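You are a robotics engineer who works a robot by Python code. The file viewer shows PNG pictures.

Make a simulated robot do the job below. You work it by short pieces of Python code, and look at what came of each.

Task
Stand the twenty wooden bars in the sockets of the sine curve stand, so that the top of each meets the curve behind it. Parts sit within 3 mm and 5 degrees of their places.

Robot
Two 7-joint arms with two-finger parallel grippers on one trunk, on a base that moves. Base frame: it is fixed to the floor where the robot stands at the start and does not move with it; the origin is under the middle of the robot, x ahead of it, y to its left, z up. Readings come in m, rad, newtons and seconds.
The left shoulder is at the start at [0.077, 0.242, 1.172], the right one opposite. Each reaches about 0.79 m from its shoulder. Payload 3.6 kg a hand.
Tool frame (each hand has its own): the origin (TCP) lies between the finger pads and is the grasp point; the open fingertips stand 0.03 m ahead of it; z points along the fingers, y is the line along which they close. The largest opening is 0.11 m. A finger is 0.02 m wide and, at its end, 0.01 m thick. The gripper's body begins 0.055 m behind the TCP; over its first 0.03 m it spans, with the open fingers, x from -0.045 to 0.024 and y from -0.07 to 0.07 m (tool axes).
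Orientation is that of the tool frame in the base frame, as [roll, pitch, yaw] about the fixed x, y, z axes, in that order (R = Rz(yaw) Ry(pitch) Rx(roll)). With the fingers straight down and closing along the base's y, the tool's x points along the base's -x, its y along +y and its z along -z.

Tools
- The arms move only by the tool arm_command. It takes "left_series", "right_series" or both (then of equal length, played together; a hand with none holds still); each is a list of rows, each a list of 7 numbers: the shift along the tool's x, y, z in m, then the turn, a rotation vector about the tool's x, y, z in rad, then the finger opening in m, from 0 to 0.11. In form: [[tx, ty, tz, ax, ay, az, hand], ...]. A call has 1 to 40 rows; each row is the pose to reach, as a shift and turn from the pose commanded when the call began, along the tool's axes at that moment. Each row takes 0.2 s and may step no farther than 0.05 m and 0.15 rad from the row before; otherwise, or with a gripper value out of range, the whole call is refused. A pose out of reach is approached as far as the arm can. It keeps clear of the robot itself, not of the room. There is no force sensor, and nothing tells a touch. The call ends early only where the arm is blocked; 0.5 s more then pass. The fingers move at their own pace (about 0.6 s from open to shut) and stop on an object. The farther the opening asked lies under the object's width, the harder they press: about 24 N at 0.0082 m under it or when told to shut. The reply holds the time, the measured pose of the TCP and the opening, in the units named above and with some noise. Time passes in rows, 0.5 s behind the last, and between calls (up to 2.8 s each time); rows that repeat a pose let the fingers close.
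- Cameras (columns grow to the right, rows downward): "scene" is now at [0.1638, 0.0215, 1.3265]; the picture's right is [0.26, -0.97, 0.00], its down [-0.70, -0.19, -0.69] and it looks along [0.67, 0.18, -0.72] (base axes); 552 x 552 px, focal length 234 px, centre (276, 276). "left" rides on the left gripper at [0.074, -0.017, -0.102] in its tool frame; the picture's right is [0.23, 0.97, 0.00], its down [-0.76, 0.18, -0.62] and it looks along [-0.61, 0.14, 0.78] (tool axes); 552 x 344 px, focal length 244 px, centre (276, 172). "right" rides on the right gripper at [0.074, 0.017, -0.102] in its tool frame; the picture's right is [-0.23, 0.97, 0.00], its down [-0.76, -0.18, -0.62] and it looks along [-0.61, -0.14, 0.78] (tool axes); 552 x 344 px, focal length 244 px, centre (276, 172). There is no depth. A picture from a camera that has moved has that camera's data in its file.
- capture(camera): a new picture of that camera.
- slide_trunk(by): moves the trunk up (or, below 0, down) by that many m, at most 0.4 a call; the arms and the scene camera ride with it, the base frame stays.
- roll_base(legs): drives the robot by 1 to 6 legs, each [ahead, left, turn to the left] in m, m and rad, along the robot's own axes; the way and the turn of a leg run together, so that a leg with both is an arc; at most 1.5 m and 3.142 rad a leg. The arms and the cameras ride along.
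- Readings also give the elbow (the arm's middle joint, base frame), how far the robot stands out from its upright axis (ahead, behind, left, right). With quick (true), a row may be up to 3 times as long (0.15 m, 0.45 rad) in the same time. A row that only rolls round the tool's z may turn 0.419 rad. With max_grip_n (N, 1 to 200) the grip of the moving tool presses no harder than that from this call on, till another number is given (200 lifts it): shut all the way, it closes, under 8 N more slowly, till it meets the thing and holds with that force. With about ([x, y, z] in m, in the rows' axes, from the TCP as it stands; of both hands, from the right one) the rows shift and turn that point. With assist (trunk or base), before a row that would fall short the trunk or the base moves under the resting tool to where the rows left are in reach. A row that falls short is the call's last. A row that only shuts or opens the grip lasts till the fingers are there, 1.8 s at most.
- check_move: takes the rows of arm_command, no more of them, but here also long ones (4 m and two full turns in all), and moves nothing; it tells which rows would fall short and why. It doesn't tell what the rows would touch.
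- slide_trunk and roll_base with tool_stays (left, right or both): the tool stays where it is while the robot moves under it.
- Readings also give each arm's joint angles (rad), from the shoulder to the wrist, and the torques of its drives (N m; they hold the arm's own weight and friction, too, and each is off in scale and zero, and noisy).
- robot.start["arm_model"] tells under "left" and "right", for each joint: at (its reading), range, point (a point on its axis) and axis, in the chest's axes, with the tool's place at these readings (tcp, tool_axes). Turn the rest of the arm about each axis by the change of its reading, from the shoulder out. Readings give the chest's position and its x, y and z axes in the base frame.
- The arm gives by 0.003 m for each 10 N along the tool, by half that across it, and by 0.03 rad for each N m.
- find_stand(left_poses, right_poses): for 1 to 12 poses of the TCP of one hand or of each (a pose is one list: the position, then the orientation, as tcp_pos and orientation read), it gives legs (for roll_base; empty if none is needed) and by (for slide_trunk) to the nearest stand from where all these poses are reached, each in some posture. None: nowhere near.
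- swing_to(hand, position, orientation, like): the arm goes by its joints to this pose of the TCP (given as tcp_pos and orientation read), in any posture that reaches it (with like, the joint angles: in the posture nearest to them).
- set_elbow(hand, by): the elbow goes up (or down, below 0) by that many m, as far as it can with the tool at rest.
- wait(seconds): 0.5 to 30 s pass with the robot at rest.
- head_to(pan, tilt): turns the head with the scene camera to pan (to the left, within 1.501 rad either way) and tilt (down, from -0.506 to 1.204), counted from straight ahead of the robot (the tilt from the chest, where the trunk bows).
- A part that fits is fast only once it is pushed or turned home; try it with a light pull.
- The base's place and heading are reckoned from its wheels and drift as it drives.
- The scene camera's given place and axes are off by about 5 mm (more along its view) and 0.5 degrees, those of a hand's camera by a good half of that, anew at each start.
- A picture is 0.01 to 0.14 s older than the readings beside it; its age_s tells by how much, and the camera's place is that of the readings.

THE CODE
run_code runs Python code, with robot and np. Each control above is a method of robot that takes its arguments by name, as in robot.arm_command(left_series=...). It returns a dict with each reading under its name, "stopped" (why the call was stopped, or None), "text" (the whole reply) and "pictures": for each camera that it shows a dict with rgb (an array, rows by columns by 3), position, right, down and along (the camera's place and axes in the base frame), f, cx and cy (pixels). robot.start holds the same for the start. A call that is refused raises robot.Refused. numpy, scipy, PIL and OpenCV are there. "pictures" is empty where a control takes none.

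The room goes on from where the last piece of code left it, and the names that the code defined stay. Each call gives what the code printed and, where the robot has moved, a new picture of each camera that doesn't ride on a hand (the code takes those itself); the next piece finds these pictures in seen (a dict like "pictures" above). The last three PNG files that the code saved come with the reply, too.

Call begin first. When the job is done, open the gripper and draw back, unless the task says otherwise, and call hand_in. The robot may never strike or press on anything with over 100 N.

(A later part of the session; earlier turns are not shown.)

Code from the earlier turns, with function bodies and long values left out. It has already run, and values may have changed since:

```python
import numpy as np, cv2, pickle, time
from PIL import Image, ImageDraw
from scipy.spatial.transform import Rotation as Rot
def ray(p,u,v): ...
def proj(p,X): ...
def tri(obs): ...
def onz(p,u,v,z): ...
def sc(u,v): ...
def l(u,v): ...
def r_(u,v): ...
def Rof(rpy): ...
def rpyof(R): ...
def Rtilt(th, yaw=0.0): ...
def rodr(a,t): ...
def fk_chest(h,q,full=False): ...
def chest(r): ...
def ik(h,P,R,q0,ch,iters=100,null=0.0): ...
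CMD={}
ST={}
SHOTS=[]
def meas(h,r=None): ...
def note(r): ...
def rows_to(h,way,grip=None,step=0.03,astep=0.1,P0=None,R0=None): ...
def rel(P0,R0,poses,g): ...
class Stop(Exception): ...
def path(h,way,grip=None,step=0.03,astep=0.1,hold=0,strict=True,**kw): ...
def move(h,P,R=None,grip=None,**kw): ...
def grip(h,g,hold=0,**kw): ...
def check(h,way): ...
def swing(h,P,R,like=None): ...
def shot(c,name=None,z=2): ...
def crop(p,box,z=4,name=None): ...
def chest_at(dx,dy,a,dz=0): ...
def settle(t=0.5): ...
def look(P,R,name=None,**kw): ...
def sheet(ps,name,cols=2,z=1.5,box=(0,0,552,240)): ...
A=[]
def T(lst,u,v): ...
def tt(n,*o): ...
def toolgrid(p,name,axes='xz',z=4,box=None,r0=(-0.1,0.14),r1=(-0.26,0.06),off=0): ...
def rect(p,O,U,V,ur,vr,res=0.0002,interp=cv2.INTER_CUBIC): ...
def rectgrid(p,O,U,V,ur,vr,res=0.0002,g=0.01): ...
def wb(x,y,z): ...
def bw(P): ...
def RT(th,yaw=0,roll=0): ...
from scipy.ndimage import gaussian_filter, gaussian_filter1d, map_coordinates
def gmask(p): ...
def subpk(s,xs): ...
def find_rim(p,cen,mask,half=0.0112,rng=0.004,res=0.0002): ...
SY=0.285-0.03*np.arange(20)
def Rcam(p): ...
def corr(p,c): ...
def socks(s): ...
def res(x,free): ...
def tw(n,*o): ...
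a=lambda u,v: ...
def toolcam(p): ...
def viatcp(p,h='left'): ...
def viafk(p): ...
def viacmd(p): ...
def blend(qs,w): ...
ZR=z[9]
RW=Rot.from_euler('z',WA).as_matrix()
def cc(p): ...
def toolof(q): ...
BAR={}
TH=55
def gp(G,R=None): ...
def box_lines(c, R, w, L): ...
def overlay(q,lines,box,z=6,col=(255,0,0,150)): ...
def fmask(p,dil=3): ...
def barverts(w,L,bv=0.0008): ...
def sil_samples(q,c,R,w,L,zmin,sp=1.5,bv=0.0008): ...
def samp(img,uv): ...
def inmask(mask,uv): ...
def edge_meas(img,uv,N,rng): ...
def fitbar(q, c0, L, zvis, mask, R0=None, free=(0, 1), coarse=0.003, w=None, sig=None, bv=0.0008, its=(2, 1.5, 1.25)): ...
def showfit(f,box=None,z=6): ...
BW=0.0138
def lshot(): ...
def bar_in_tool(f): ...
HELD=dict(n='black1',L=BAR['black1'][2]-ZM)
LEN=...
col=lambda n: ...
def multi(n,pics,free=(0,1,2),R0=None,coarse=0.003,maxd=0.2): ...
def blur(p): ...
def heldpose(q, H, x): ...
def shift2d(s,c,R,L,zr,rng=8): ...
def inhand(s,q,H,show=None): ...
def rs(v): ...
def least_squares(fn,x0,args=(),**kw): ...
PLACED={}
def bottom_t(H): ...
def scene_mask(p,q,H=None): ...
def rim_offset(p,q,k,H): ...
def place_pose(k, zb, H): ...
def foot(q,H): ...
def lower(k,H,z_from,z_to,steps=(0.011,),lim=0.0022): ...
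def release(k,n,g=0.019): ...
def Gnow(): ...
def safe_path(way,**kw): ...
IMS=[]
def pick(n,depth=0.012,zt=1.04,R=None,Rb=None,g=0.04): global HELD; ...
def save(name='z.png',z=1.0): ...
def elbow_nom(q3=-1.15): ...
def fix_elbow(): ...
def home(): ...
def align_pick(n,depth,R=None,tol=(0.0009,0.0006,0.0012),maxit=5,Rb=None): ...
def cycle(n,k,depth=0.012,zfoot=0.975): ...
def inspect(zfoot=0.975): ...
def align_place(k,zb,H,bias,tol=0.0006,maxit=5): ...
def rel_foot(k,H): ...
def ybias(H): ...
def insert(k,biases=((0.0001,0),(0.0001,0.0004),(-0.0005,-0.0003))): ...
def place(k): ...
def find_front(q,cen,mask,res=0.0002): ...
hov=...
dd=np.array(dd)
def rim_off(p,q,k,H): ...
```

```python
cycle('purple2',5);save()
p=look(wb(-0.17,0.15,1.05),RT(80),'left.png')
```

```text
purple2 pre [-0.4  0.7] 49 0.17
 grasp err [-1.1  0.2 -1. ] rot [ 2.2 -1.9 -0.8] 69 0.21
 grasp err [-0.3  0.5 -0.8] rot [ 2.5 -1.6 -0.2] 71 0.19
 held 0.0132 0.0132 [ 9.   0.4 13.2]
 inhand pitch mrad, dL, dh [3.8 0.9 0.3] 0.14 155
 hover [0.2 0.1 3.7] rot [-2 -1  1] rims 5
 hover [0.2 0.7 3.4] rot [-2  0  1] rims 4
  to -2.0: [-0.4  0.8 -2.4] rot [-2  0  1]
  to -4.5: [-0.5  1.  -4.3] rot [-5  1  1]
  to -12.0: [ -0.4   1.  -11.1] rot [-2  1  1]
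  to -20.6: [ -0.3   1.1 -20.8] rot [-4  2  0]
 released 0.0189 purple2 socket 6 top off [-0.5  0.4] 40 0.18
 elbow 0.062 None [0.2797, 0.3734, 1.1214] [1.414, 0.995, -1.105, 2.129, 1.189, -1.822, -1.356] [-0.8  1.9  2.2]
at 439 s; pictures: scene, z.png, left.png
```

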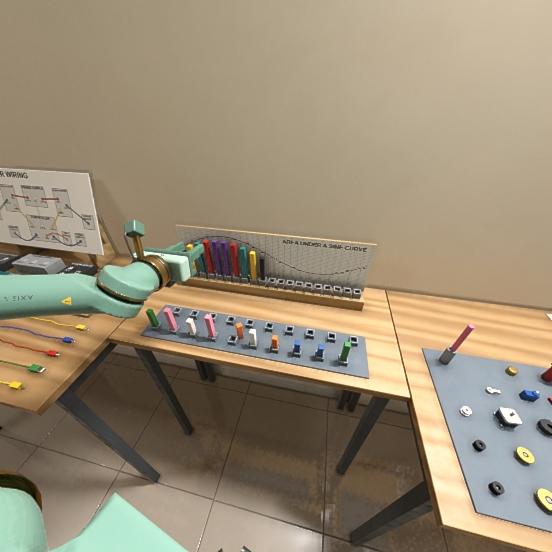

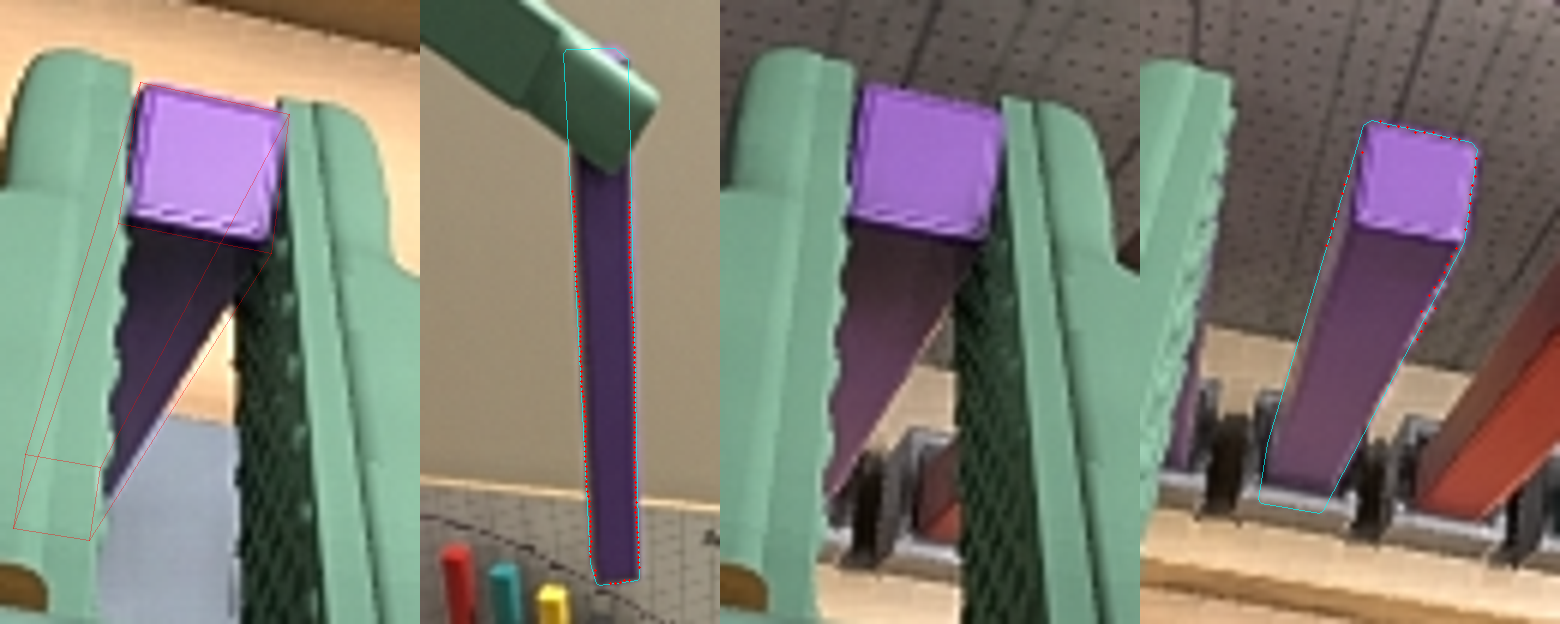

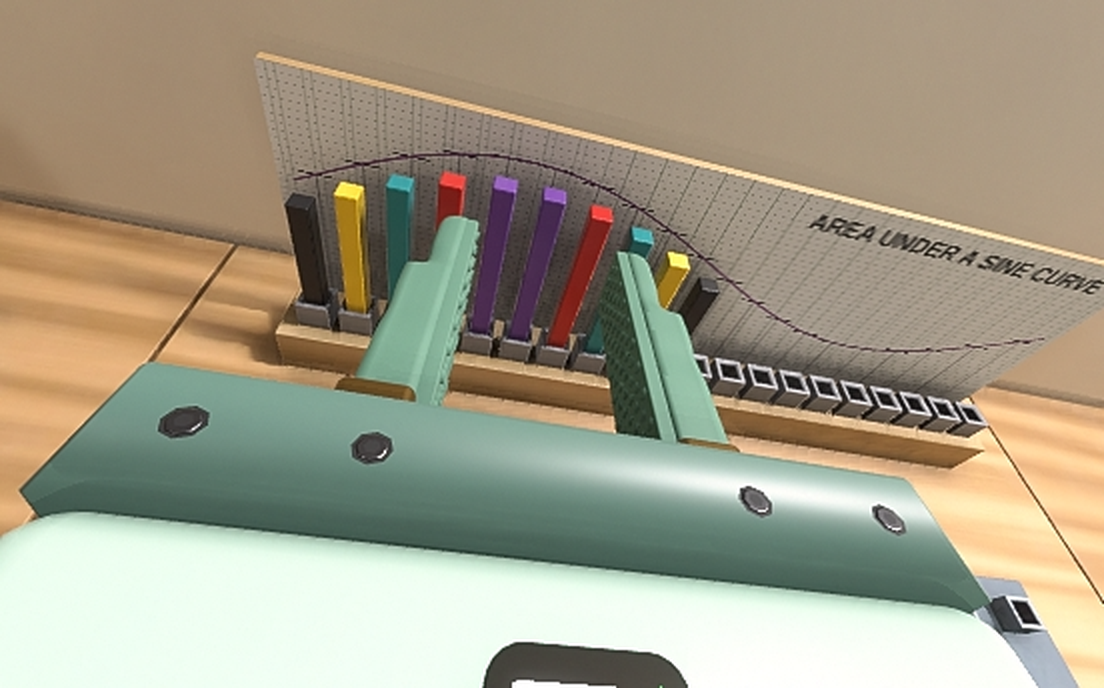

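```python
def place_short(k):
    H=HELD;G=Gnow();P,R=place_pose(k,ZR+0.0035,H);P=P+RW@[-0.0002,ybias(H),0]
    zt=0.925+H['L']
    safe_path([gp([-0.19,G[1],G[2]+0.02]),gp([-0.13,G[1],zt]),gp([-0.10,SY[k],zt],R),(P+[0,0,0.05],R,0.03),(P+[0,0,0.02],R,0.02),(P,R,0.006)],step=0.04);settle()
    insert(k)
home()
pick('blue1',0.007);save();print(ST['r']['left_elbow'],ST['r']['left_joint angles'])
```

```text
blue1 pre [-1.1  0.6] 31 0.12
 grasp err [-0.9  1.2 -0.8] rot [-3.9 -0.5 -2.2] 39 0.28
 grasp err [ 0.3  0.3 -0.9] rot [-4.7 -0.1 -3. ] 43 0.19
 held 0.0127 0.0127 [ 5.1  0.4 16.8]
[0.301, 0.2695, 1.0084] [1.093, 0.586, -1.456, 2.122, 0.761, -2.124, -0.812]
at 449 s; pictures: scene, z.png
```

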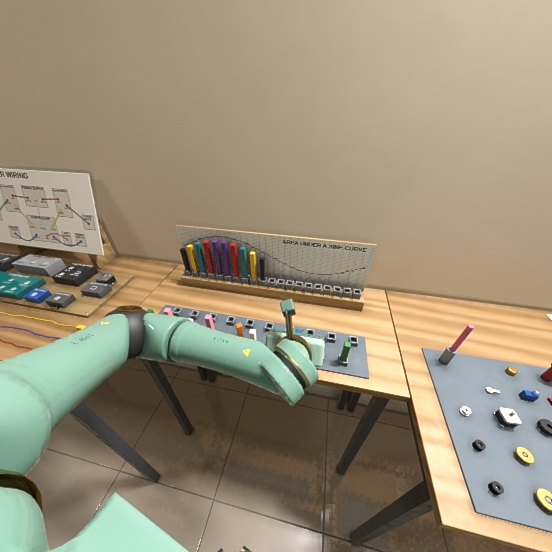

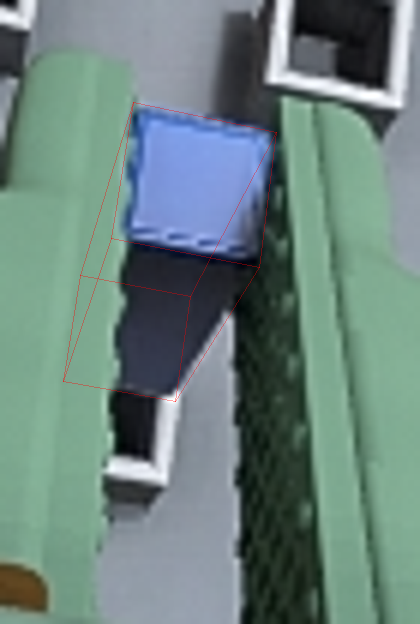

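```python
place_short(14);print(ST['r']['left_elbow'],ST['r']['left_joint angles']);home();save()
```

```text
hover [ 1.  -0.2  6.2] rot [0 1 3] rims 4
 hover [0.6 0.8 3.3] rot [1 1 3] rims 7
 hover [-0.1  0.3  2.9] rot [0 1 3] rims 7
  to -2.0: [ 0.2  0.3 -1.4] rot [1 1 3]
  to -4.5: [ 0.4  0.1 -3.2] rot [0 2 4]
  to -12.0: [  0.5  -0.2 -12.1] rot [1 0 4]
  to -20.6: [  0.6   0.1 -20.9] rot [1 1 5]
 released 0.019 blue1 socket 15 top off [-1. -0.] 33 0.22
[0.3465, 0.2304, 1.0665] [1.358, 0.466, -1.408, 1.412, 0.71, -1.407, -1.368]
at 465 s; pictures: scene, z.png
```

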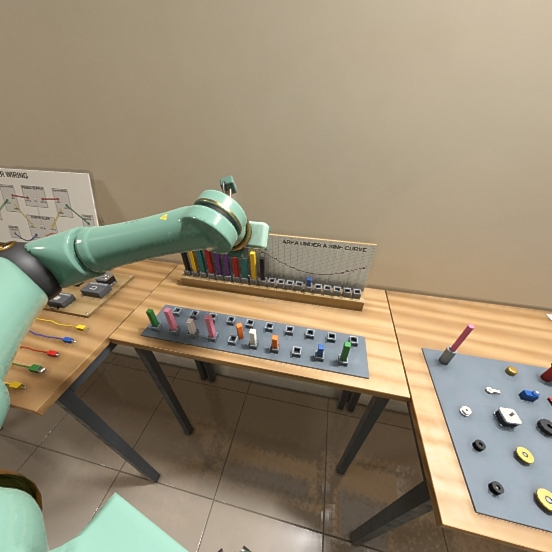

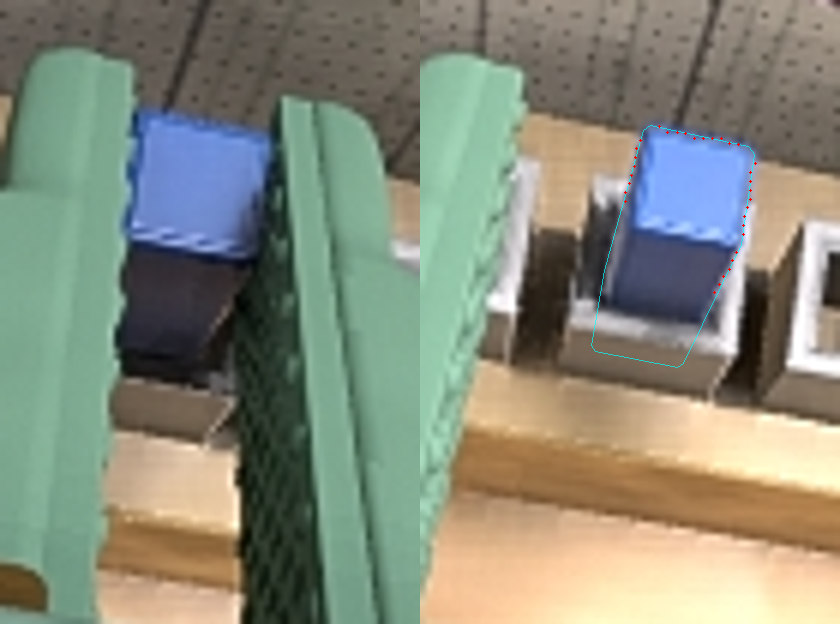

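```python
def cyc_short(n,k,depth):
    pick(n,depth);place_short(k);home();IMS.append(IMS[-1][:,:2]*0)
cyc_short('blue2',15,0.007);cyc_short('orange2',16,0.009);save(z=0.8)
```

```text
blue2 pre [-1.   0.2] 28 0.13
 grasp err [-2.3  1.  -1.3] rot [-0.5 -2.  -3.5] 38 0.3
 grasp err [-0.7  0.8  0.4] rot [-0.4 -2.3 -3.9] 42 0.33
 grasp err [-0.1 -0.4 -0.2] rot [-1.4 -2.4 -3.8] 39 0.21
 held 0.0132 0.0132 [ 5.6  0.4 16. ]
 hover [1.2 0.1 3.6] rot [1 1 3] rims 6
 hover [0.6 0.8 3. ] rot [2 0 4] rims 6
 hover [0.  0.4 3.4] rot [2 1 4] rims 6
  to -2.0: [-0.   0.4 -1. ] rot [1 1 4]
  to -4.5: [-0.3  0.3 -4.7] rot [-1  2  2]
  to -12.0: [-0.7  0.4 -9.1] rot [-1  2  0]
 HELD UP
 hover [0.9 0.6 4.4] rot [1 1 4] rims 6
 hover [0.4 0.2 3.4] rot [1 1 3] rims 6
 hover [-0.7  0.4  2.6] rot [1 1 3] rims 6
 hover [-0.3  0.2  3.2] rot [1 1 3] rims 6
 hover [-0.2  1.1  2.9] rot [1 1 3] rims 6
  to -2.0: [-0.2  0.9 -0.4] rot [1 0 4]
  to -4.5: [-0.7  0.3 -3.7] rot [2 2 4]
  to -12.0: [ -0.6   0.4 -11.3] rot [-1  1  3]
  to -20.6: [ -0.7   0.2 -18.2] rot [1 1 5]
 released 0.0188 blue2 socket 16 top off [-0.8  0.2] 30 0.16
orange2 pre [-0.5  0.8] 31 0.17
 grasp err [-1.2  1.1 -0.3] rot [-1.6 -3.5 -0.5] 49 0.19
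 grasp err [-0.1  0.4 -1.2] rot [-0.8 -2.8 -0.4] 49 0.21
 grasp err [ 0.1 -0.1  0.4] rot [-1.2 -3.8  0.1] 51 0.18
 held 0.013 0.013 [ 7.7  0.4 14.7]
 hover [0.2 0.5 3.9] rot [1 0 0] rims 5
  to -2.0: [ 0.9  0.2 -2.2] rot [2 1 1]
  to -4.5: [ 1.  -0.1 -4.2] rot [2 1 2]
  to -12.0: [  0.8   0.2 -11. ] rot [ 0  1 -1]
  to -20.6: [  0.6   0.3 -21. ] rot [1 0 2]
 released 0.0192 orange2 socket 17 top off [-0.2  1. ] 31 0.18
at 525 s; pictures: scene, z.png
```

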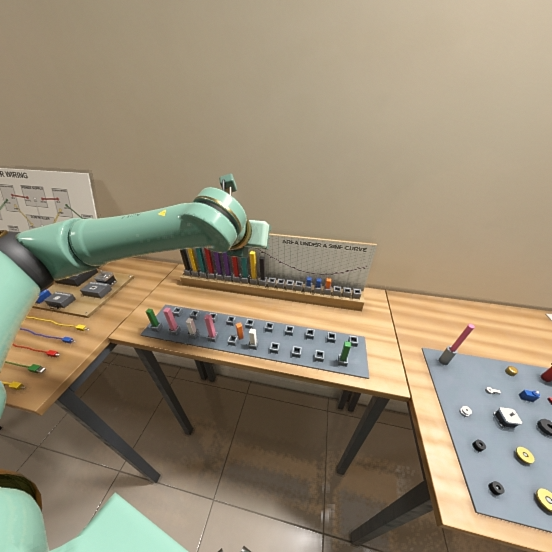

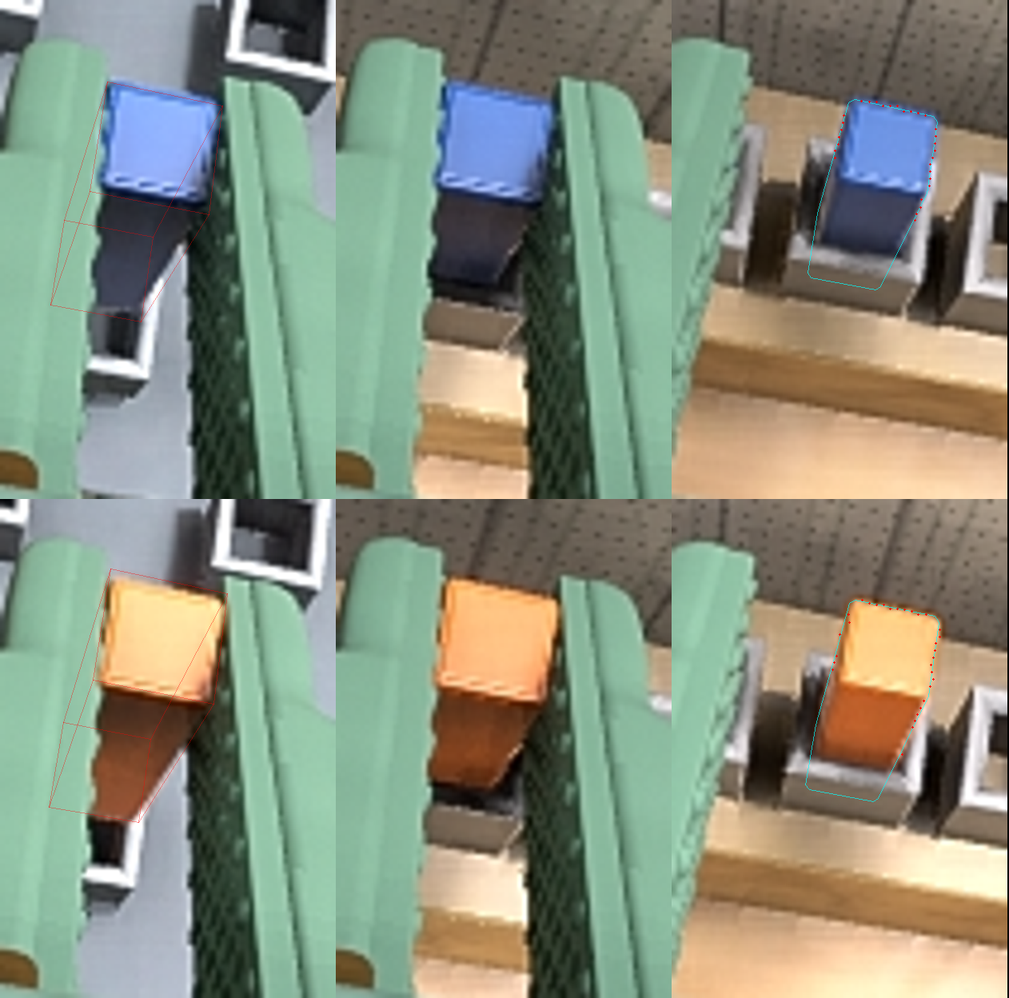

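```python
b=BAR['orange1'];print(b)
OV=[]
safe_path([gp([-0.15,b[1],1.0]),gp([b[0],b[1],b[2]+0.07])],grip=0.06);settle();OV.append(lshot()[0])
safe_path([gp([b[0],b[1]+0.04,b[2]+0.07])]);settle();OV.append(lshot()[0])
safe_path([gp([b[0]+0.02,b[1]-0.01,b[2]+0.07])]);settle();OV.append(lshot()[0])
Image.fromarray(np.hstack([np.array(rectgrid(cc(p),wb(*b),RW[:,1],RW[:,0],(0.028,-0.028),(0.025,-0.035),0.0001,0.005)) for p in OV])).save('z.png')
sheet(OV[:1],'left.png',cols=1,z=2.5)
```

```text
[-0.2002  0.0286  0.8592]
at 530 s; pictures: scene, z.png, left.png
```

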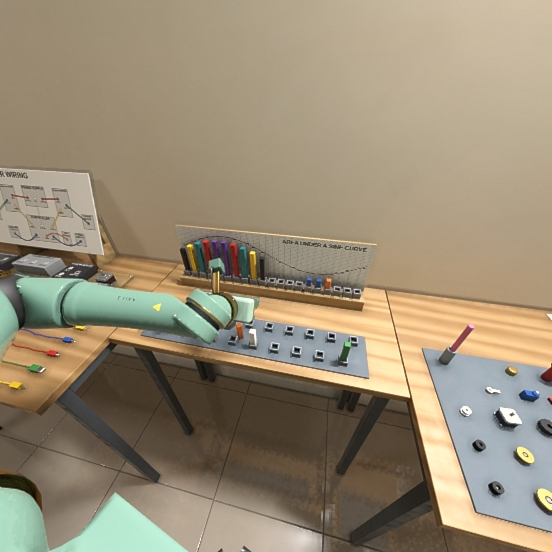

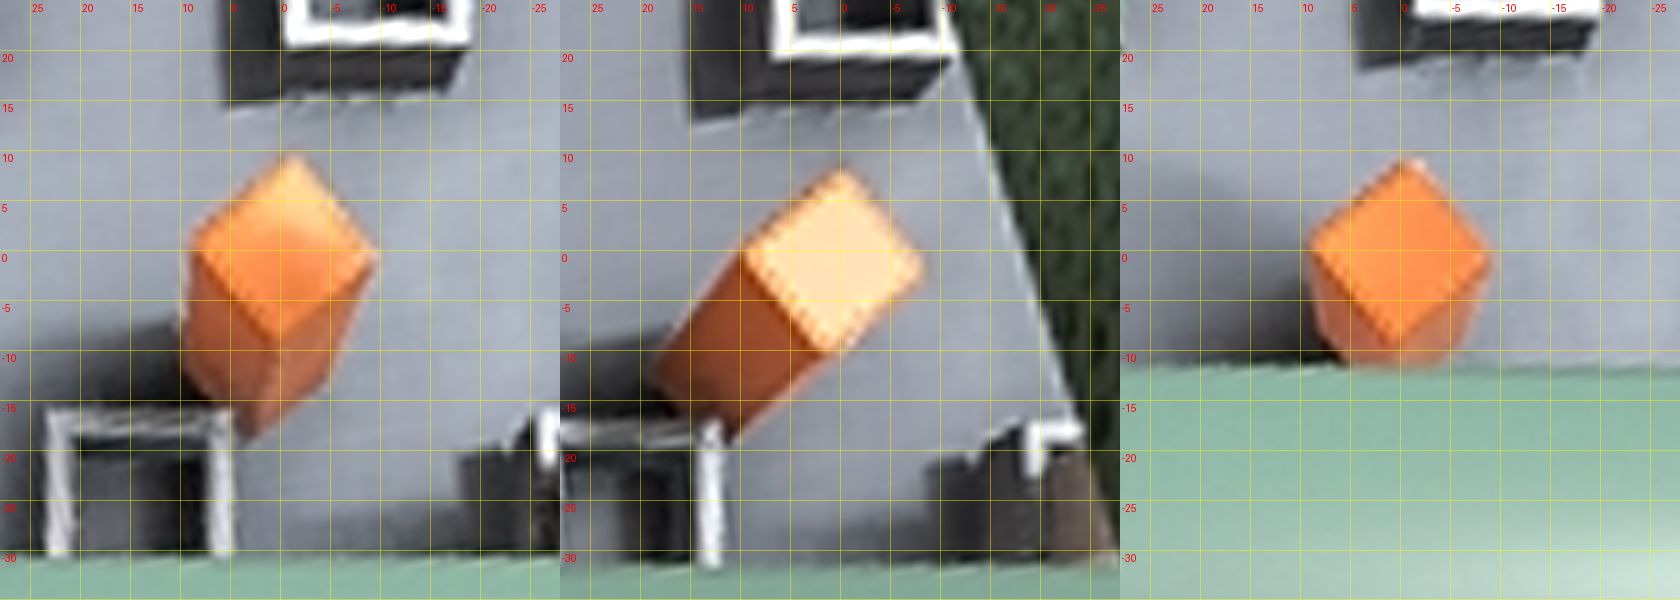

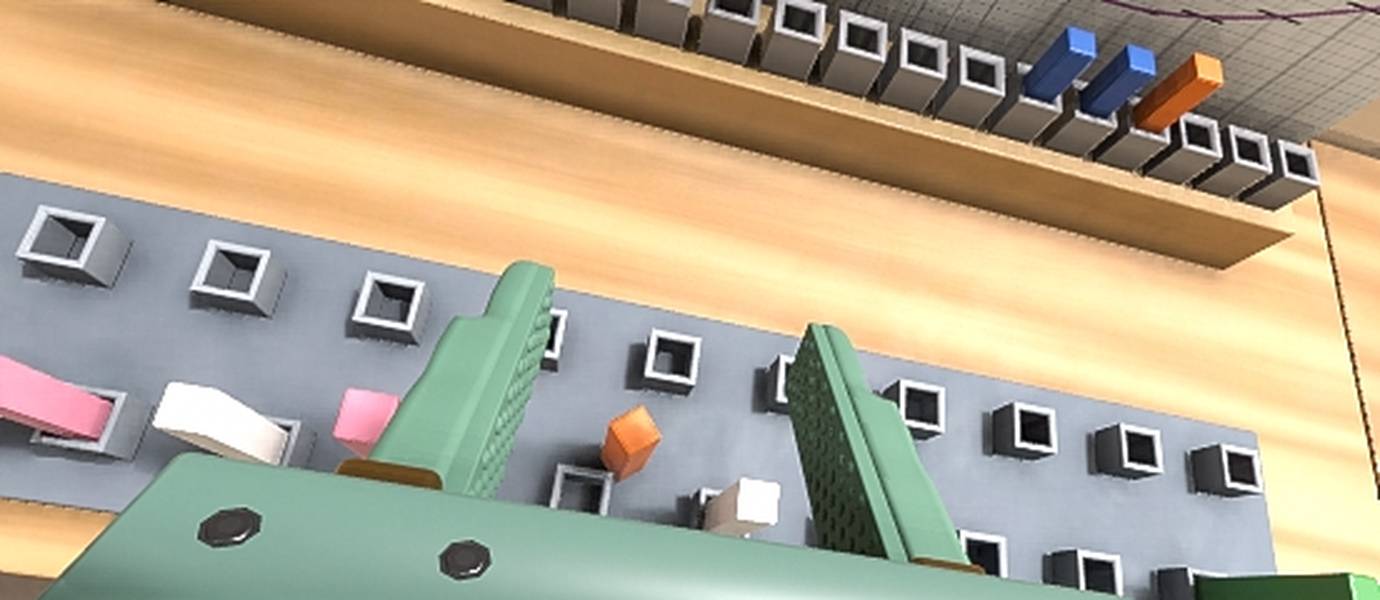

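```python
def refine_held():
    H=HELD;p,q=lshot();qt=toolcam(p);img=blur(p);m=fmask(p,3);x=np.zeros(1)
    for rng_ in(2.5,1.5):
        c=H['c']+H['R'][:,0]*x[0];S,N=sil_samples(qt,c,H['R'],BW,H['L'],1,sp=1);uv=proj(qt,c+S@H['R'].T);d,st=edge_meas(img,uv,N,rng_)
        top=(S[:,2]>-0.002)&(S[:,0]>0.005)&(np.abs(S[:,1])<0.0045)
        ft=(S[:,2]<-H['L']+0.002)&(S[:,0]<-0.005)&~inmask(m,uv)
        ok=(st>12)&(top|ft);S,N,tg=S[ok],N[ok],(uv+d[:,None]*N)[ok]
        if len(S)<5:print(' no refine');return
        o=least_squares(lambda y:((proj(qt,H['c']+H['R'][:,0]*y[0]+S@H['R'].T)-tg)*N).sum(1),x,loss='soft_l1',f_scale=0.3,x_scale=0.001);x=o.x
    t=S[:,2]>-0.002
    print(' refine dx %.2f'%(x[0]*1000),'top',t.sum(),np.round(o.fun[t].mean(),2) if t.any() else None,'foot',(~t).sum(),np.round(o.fun[~t].mean(),2) if (~t).any() else None)
    if abs(x[0])>0.002:raise Stop()
    H['c']=H['c']+H['R'][:,0]*x[0]*0.8
    IMS.append(showfit(dict(q=qt,c=H['c'],R=H['R'],w=BW,L=H['L'],bv=0.0008,tg=tg),(240,105,310,209)))
def cyc_short(n,k,depth):
    pick(n,depth);refine_held();place_short(k);home()
cyc_short('white2',17,0.011);save()
```

```text
white2 pre [-0.2  0. ] 33 0.15
 grasp err [-0.4  0.7 -1.1] rot [-1.4 -4.9  0.3] 53 0.21
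 grasp err [-0.3 -0.3 -1.1] rot [-0.7 -4.2  1. ] 51 0.2
 held 0.0129 0.0129 [ 8.   0.4 14. ]
 refine dx 0.74 top 16 -0.05 foot 3 -0.59
 hover [-0.1  0.3  3.9] rot [ 2  2 -1] rims 4
  to -2.0: [ 0.4  0.6 -1.4] rot [ 2  2 -1]
  to -4.5: [ 0.6  0.4 -5.2] rot [2 5 0]
  to -12.0: [  0.8   0.7 -12.4] rot [2 1 0]
  to -20.6: [  0.4   0.7 -21. ] rot [1 2 0]
 released 0.0191 white2 socket 18 top off [-0.5  0.4] 36 0.15
at 553 s; pictures: scene, z.png
```

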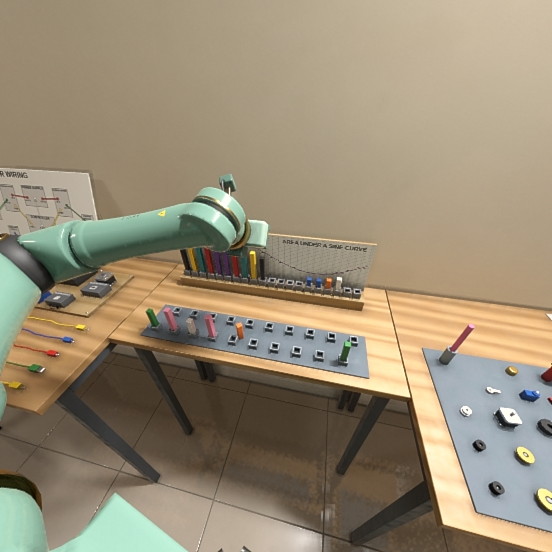

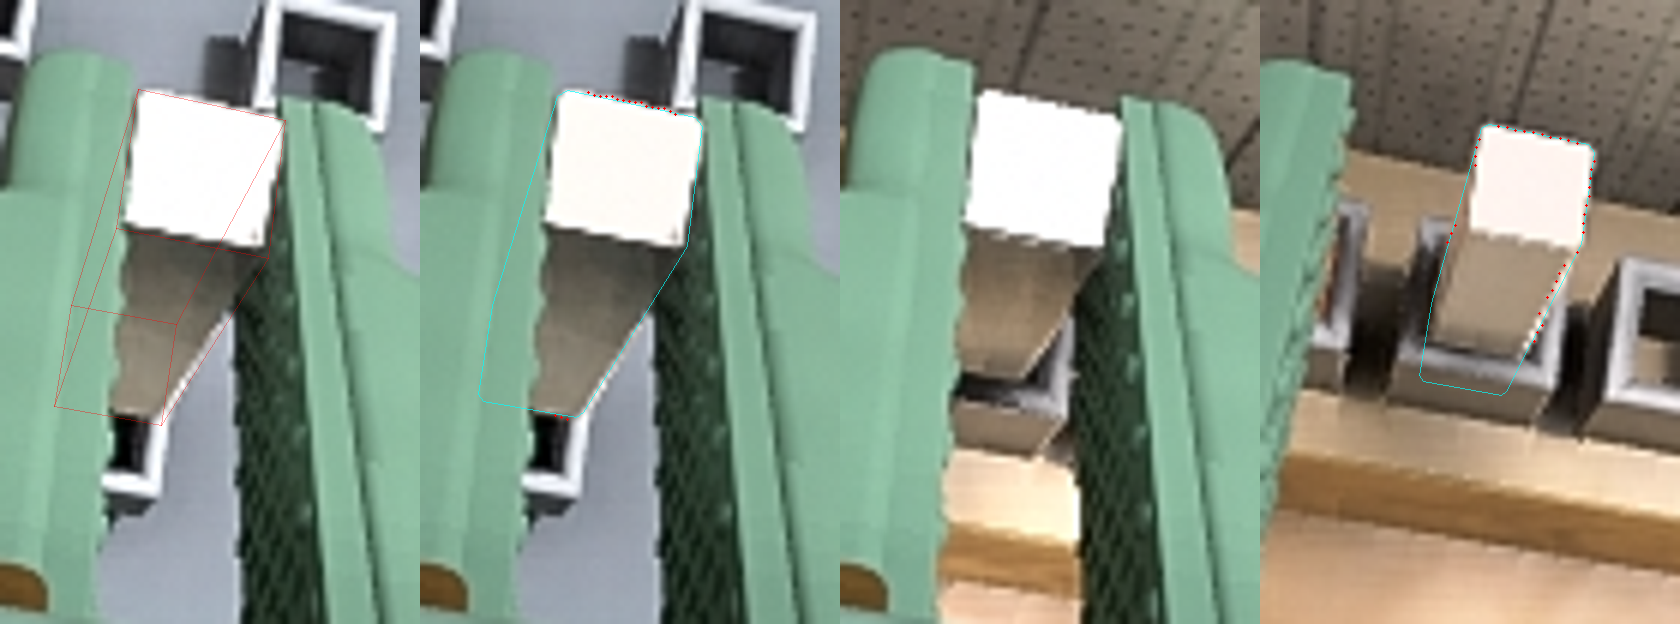

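```python
Rb=Rot.from_euler('z',40,degrees=True).as_matrix()@RW
b,dy_,k_,mad=multi('orange1',OV+[A[2],A[3],A[0]],free=(0,1,2,3),R0=Rb,maxd=0.25);print(b,np.degrees(dy_),k_,mad)
YO=40+np.degrees(dy_);BAR['orange1'][:2]=b[:2];b=BAR['orange1'];Rb=Rot.from_euler('z',YO,degrees=True).as_matrix()@RW;RO=RT(TH,YO)
way=[gp([-0.15,b[1],1.0]),gp([b[0],b[1],b[2]+0.08],RO),gp([b[0],b[1],b[2]+0.025],RO)]
print(check('left',way+[gp([b[0],b[1],b[2]-0.01],RO)]))
safe_path(way,grip=0.04);settle();p,q=lshot();L=LEN['orange']
f=fitbar(q,wb(*b),L,0.04,fmask(p),R0=Rb,free=(0,1,3));print(f['x']*1000,f['n'],f['mad'],ST['r']['left_joint angles'],ST['r']['left_elbow'])
Image.fromarray(showfit(f,(150,80,400,230),5)).save('z.png')
```

```text
[-0.2004  0.0286  0.86  ] 0.3651538027702755 5 0.26567111658008
every row is in reach
[ -0.0383  -0.1511   0.     -66.3648   0.       0.       0.    ] 38 0.1581942793591898 [1.426, 0.73, -1.759, 2.023, 1.489, -2.571, 0.122] [0.3231, 0.3051, 1.0847]
at 557 s; pictures: scene, z.png
```

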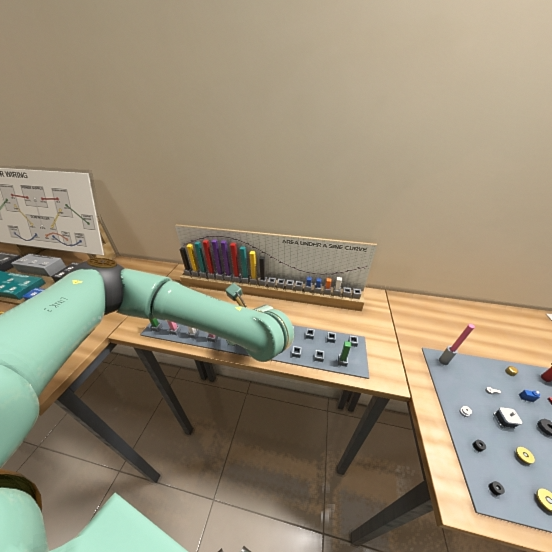

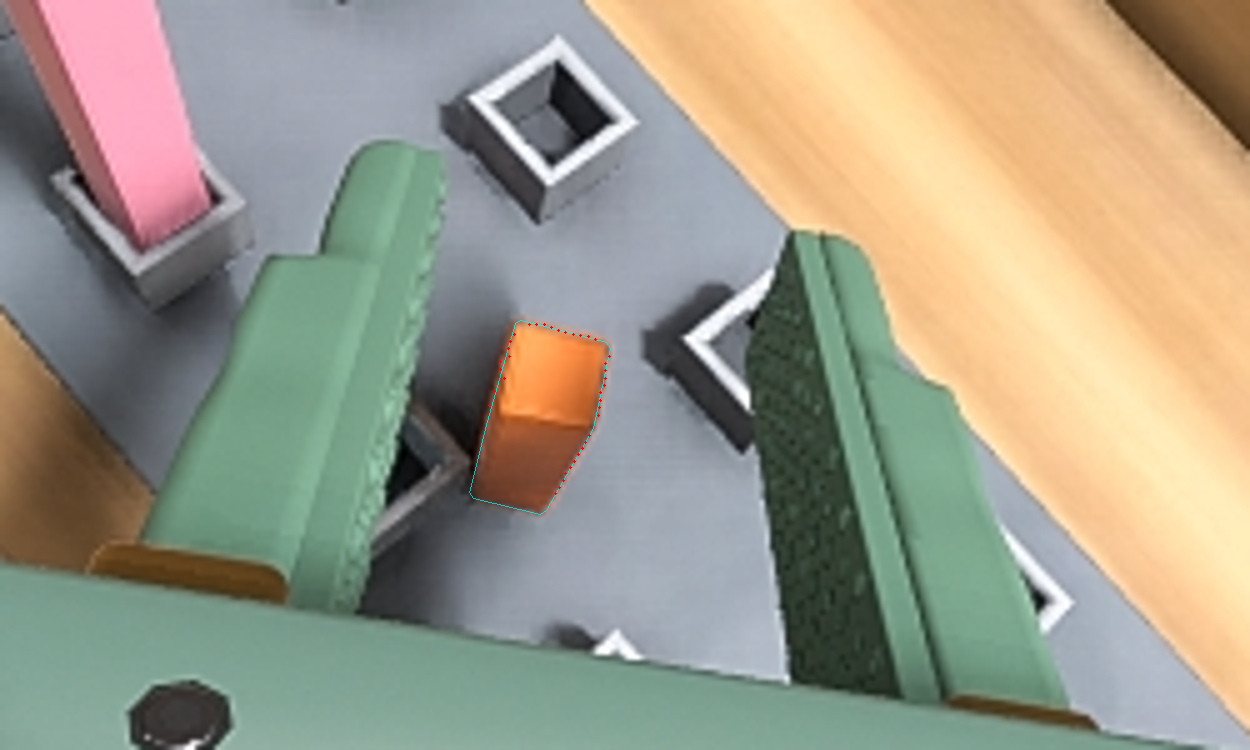

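```python
YO-=1.5;Rb=Rot.from_euler('z',YO,degrees=True).as_matrix()@RW;RO=RT(TH,YO);n='orange1';depth=0.009
safe_path([gp([b[0],b[1],b[2]-depth],RO)+(0.01,)]);settle()
f,e=align_pick(n,depth,R=RO,Rb=Rb,tol=(0.0005,0.0005,0.0012));assert np.abs(e[:2]).max()<0.001
IMS.append(showfit(f,(240,105,310,209)))
H=dict(n=n,L=L,hid=depth+0.02);H['c'],Rm=bar_in_tool(f);H['c'][1]=0.0004
u=Rm[:,2].copy();u[1]=0;u/=np.linalg.norm(u);y_=np.array([0,-1.,0]);H['R']=np.c_[np.cross(y_,u),y_,u];HELD=H
grip('left',0.02,hold=1);grip('left',0.016,hold=1);grip('left',0.0,hold=2);w=ST['r']['left_gripper_width'];print(w);assert 0.0115<w<0.0145
P0,R0=CMD['left'];path('left',[(P0+[0,0,0.02],None,0.005),(P0+[0,0,0.05],None,0.01)]);print(ST['r']['left_gripper_width'])
refine_held();save()
```

```text
grasp err [-0.3  0.2 -1.3] rot [-3.  -1.9 -2.3] 48 0.15
 grasp err [ 0.2  0.4 -0.4] rot [-1.4 -2.2 -1.7] 50 0.16
0.013
0.013
 refine dx -0.38 top 16 -0.01 foot 5 -0.01
at 564 s; pictures: scene, z.png
```

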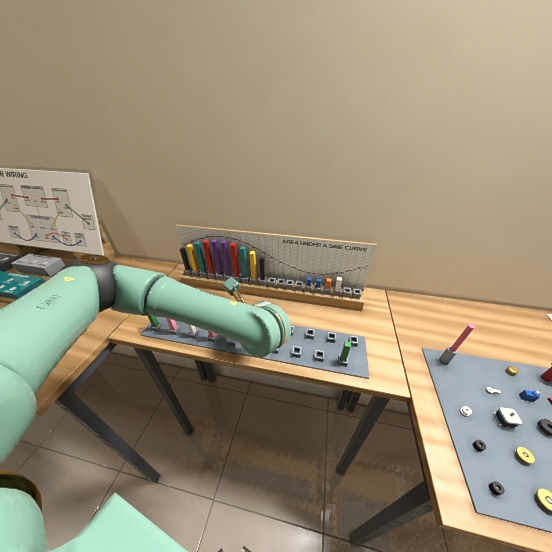

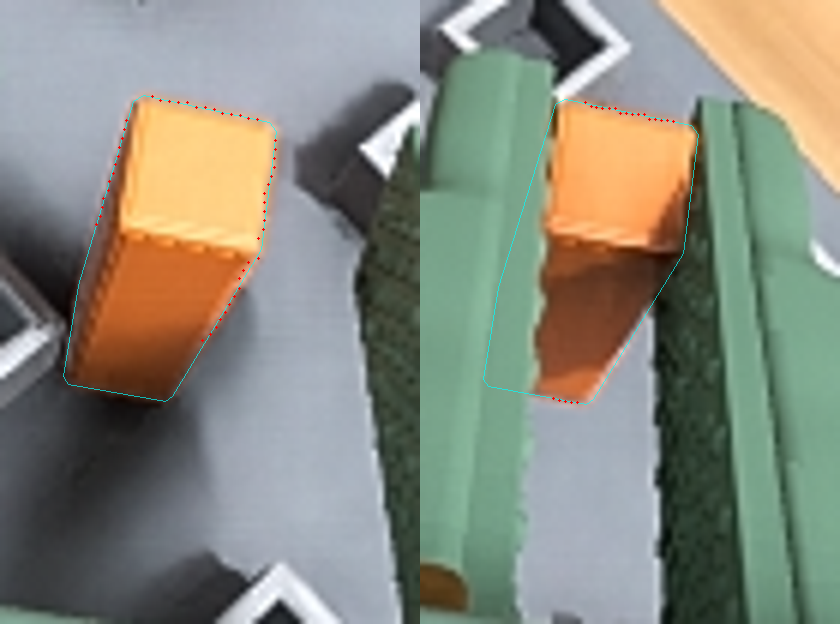

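```python
G=Gnow();safe_path([gp([G[0]+0.01,G[1],0.95],RO),gp([-0.18,G[1]-0.01,0.96])])
place_short(13);home();save()
```

```text
hover [ 0.6 -0.2  4.9] rot [-1 -2  2] rims 8
 hover [0.5 0.3 2.8] rot [-2 -3  2] rims 8
  to -2.0: [ 0.6  0.6 -0.8] rot [-1 -2  1]
  to -4.5: [ 0.4  0.5 -0.8] rot [-2 -5  1]
 HELD UP
 hover [0.6 1.7 4. ] rot [-2 -3  1] rims 8
 hover [-0.1  1.2  3.6] rot [-2 -2  1] rims 8
  to -2.0: [ 0.3 -0.3 -2.3] rot [-1 -2  1]
  to -4.5: [ 0.3 -0.2 -4.7] rot [-1 -2  1]
  to -12.0: [ -0.   -0.2 -11.3] rot [-1 -2  2]
  to -20.6: [  0.1  -0.2 -20.3] rot [-2 -2  1]
 released 0.0189 orange1 socket 14 top off [-0.7  0.4] 31 0.21
at 586 s; pictures: scene, z.png
```

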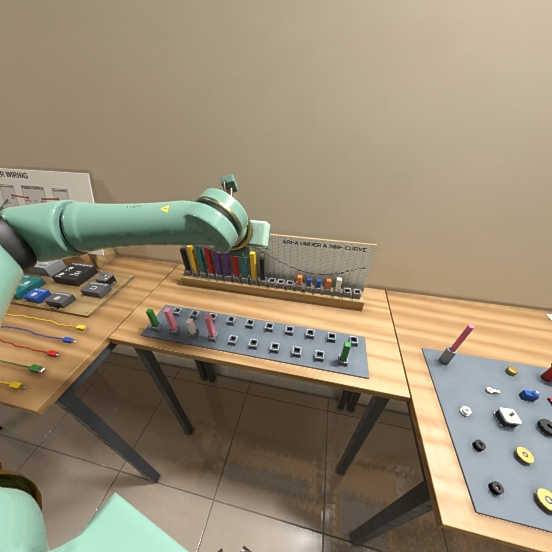

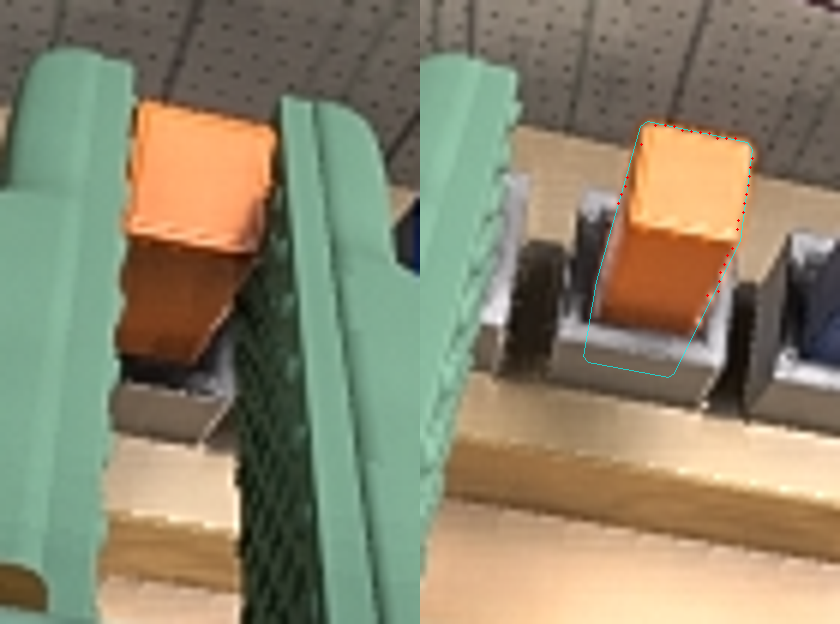

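```python
def ybias(H): return 0.0007*(H['L']/0.131)**1.3
print(ST['r']['left_elbow'],ST['r']['left_joint angles'])
cyc_short('white1',12,0.011);cyc_short('green2',18,0.012);save(z=0.8)
```

```text
[0.2773, 0.3765, 1.1847] [1.824, 1.031, -1.6, 2.122, 1.182, -1.63, -1.248]
white1 pre [-0.1  0.1] 33 0.26
 grasp err [ 0.5  1.  -2. ] rot [-0.   1.8 -0.6] 54 0.21
 grasp err [-0.9 -0.1 -0.1] rot [ 1.3  1.4 -1. ] 49 0.17
 grasp err [-0.2  0.2  0.3] rot [ 1.4  1.3 -1.2] 54 0.18
 held 0.013 0.0129 [ 9.1  0.4 13.4]
 refine dx -0.78 top 16 -0.05 foot 3 -0.27
 hover [ 1.5 -0.7  5.7] rot [-1  1  2] rims 8
 hover [-0.1  0.7  5.3] rot [-1  1  2] rims 8
 hover [0.1 0.1 3. ] rot [-1  1  1] rims 8
  to -2.0: [-0.5  0.6 -1.2] rot [-1 -1  1]
  to -4.5: [-0.2  0.2 -4.9] rot [0 1 2]
  to -12.0: [  0.2   0.1 -11.9] rot [0 1 2]
  to -20.6: [ -0.2   0.5 -19.8] rot [-1 -1  1]
 released 0.0189 white1 socket 13 top off [-1.5  1. ] 32 0.13
green2 pre [-0.8  0.1] 41 0.16
 grasp err [-1.1  2.1 -2.8] rot [ 0.1  3.3 -0.1] 61 0.18
 grasp err [-0.9  0.3  0.2] rot [-1.   2.3 -1.6] 62 0.21
 held 0.0127 0.0127 [ 9.5  0.4 12.3]
 refine dx 0.46 top 12 0.03 foot 1 -0.27
 hover [1.1 0.5 4.7] rot [1 2 2] rims 4
 hover [0.4 0.  4.6] rot [1 2 1] rims 4
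  to -2.0: [ 0.2  0.3 -2.5] rot [1 1 1]
  to -4.5: [ 0.2  0.1 -4.2] rot [0 3 1]
  to -12.0: [  0.1  -0.7 -10.7] rot [3 2 2]
  to -20.6: [  0.1  -0.5 -19.8] rot [1 0 2]
 released 0.0189 green2 socket 19 top off [-1.   0.7] 39 0.28
at 637 s; pictures: scene, z.png
```

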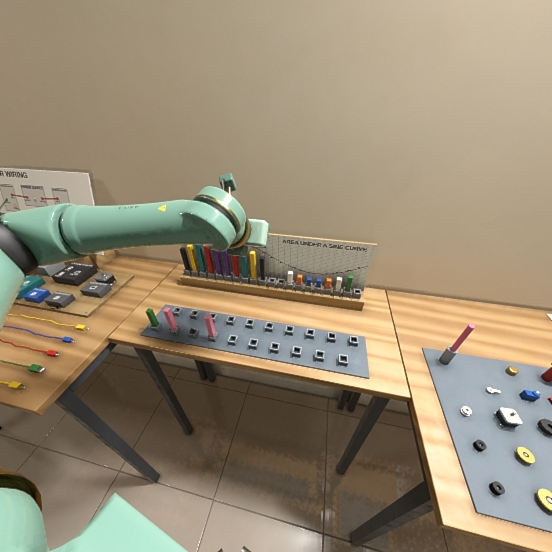

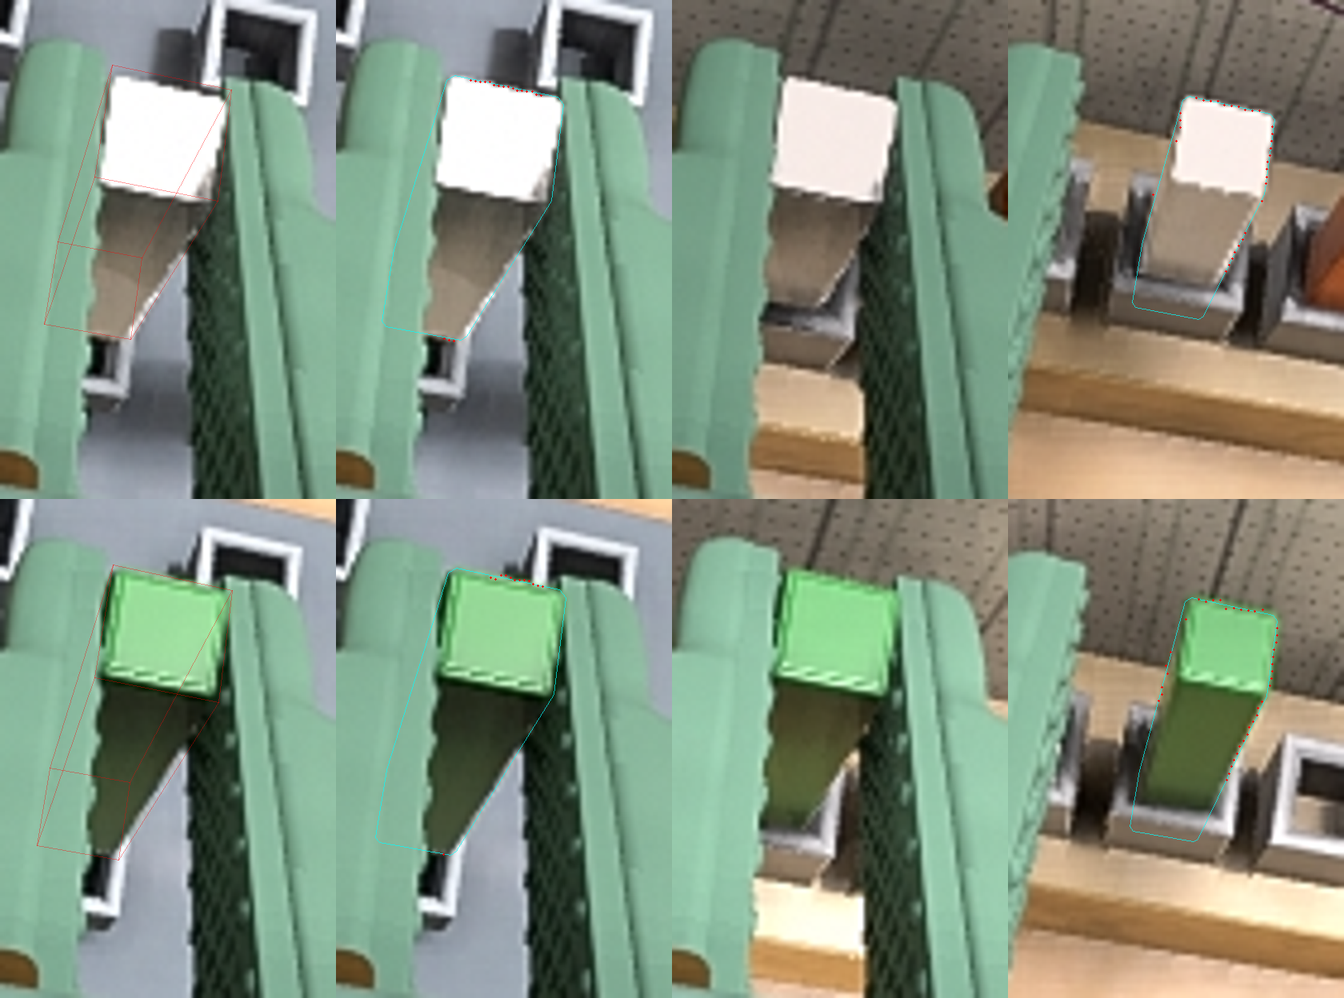

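```python
cyc_short('green1',11,0.012);cyc_short('pink2',19,0.012);save(z=0.8)
```

```text
green1 pre [0.3 0.3] 42 0.16
 grasp err [ 0.1  0.6 -2.1] rot [ 0.3 -3.2 -0.9] 63 0.16
 grasp err [-1.1  0.3 -0.7] rot [ 0.9 -2.3 -0.5] 63 0.13
 grasp err [-0.1  0.9  0.2] rot [ 1.1 -3.2  0.2] 65 0.15
 grasp err [ 0.7 -0.  -0.5] rot [-0.3 -3.2  0.6] 64 0.13
 held 0.013 0.013 [ 9.8  0.4 13.9]
 refine dx -0.50 top 16 -0.09 foot 2 -0.22
 hover [ 0.6 -0.1  5.6] rot [1 1 3] rims 8
 hover [ 0.1 -0.1  4.9] rot [2 1 2] rims 8
 hover [0.5 0.7 3.5] rot [1 1 3] rims 8
 hover [0.5 0.7 3.6] rot [1 1 2] rims 8
  to -2.0: [-0.3  0.8 -3.5] rot [1 2 1]
  to -4.5: [-0.   0.8 -4.5] rot [2 2 1]
  to -12.0: [ -0.    0.4 -11.7] rot [2 0 1]
  to -20.6: [  0.2   0.1 -20.1] rot [ 2 -2  2]
 released 0.0191 green1 socket 12 top off [-0.  -0.1] 39 0.24
pink2 pre [-0.2  0.6] 45 0.27
 grasp err [ 0.1  0.9 -2. ] rot [-1.6 -1.6 -1.2] 64 0.16
 grasp err [-0.  -0.  -0.5] rot [-2.8 -2.1 -1.5] 67 0.15
 held 0.0129 0.0129 [ 9.4  0.4 13.4]
 refine dx -0.50 top 16 0.07 foot 0 None
 hover [0.4 0.3 5.2] rot [3 1 1] rims 5
  to -2.0: [ 0.5  0.4 -1.1] rot [2 1 1]
  to -4.5: [ 0.6  0.3 -4.5] rot [3 3 1]
  to -12.0: [  0.7   0.2 -11.1] rot [3 3 1]
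  to -20.6: [  0.7   0.3 -20.9] rot [2 2 2]
 released 0.0189 pink2 socket 20 top off [0.  0.6] 40 0.27
at 692 s; pictures: scene, z.png
```

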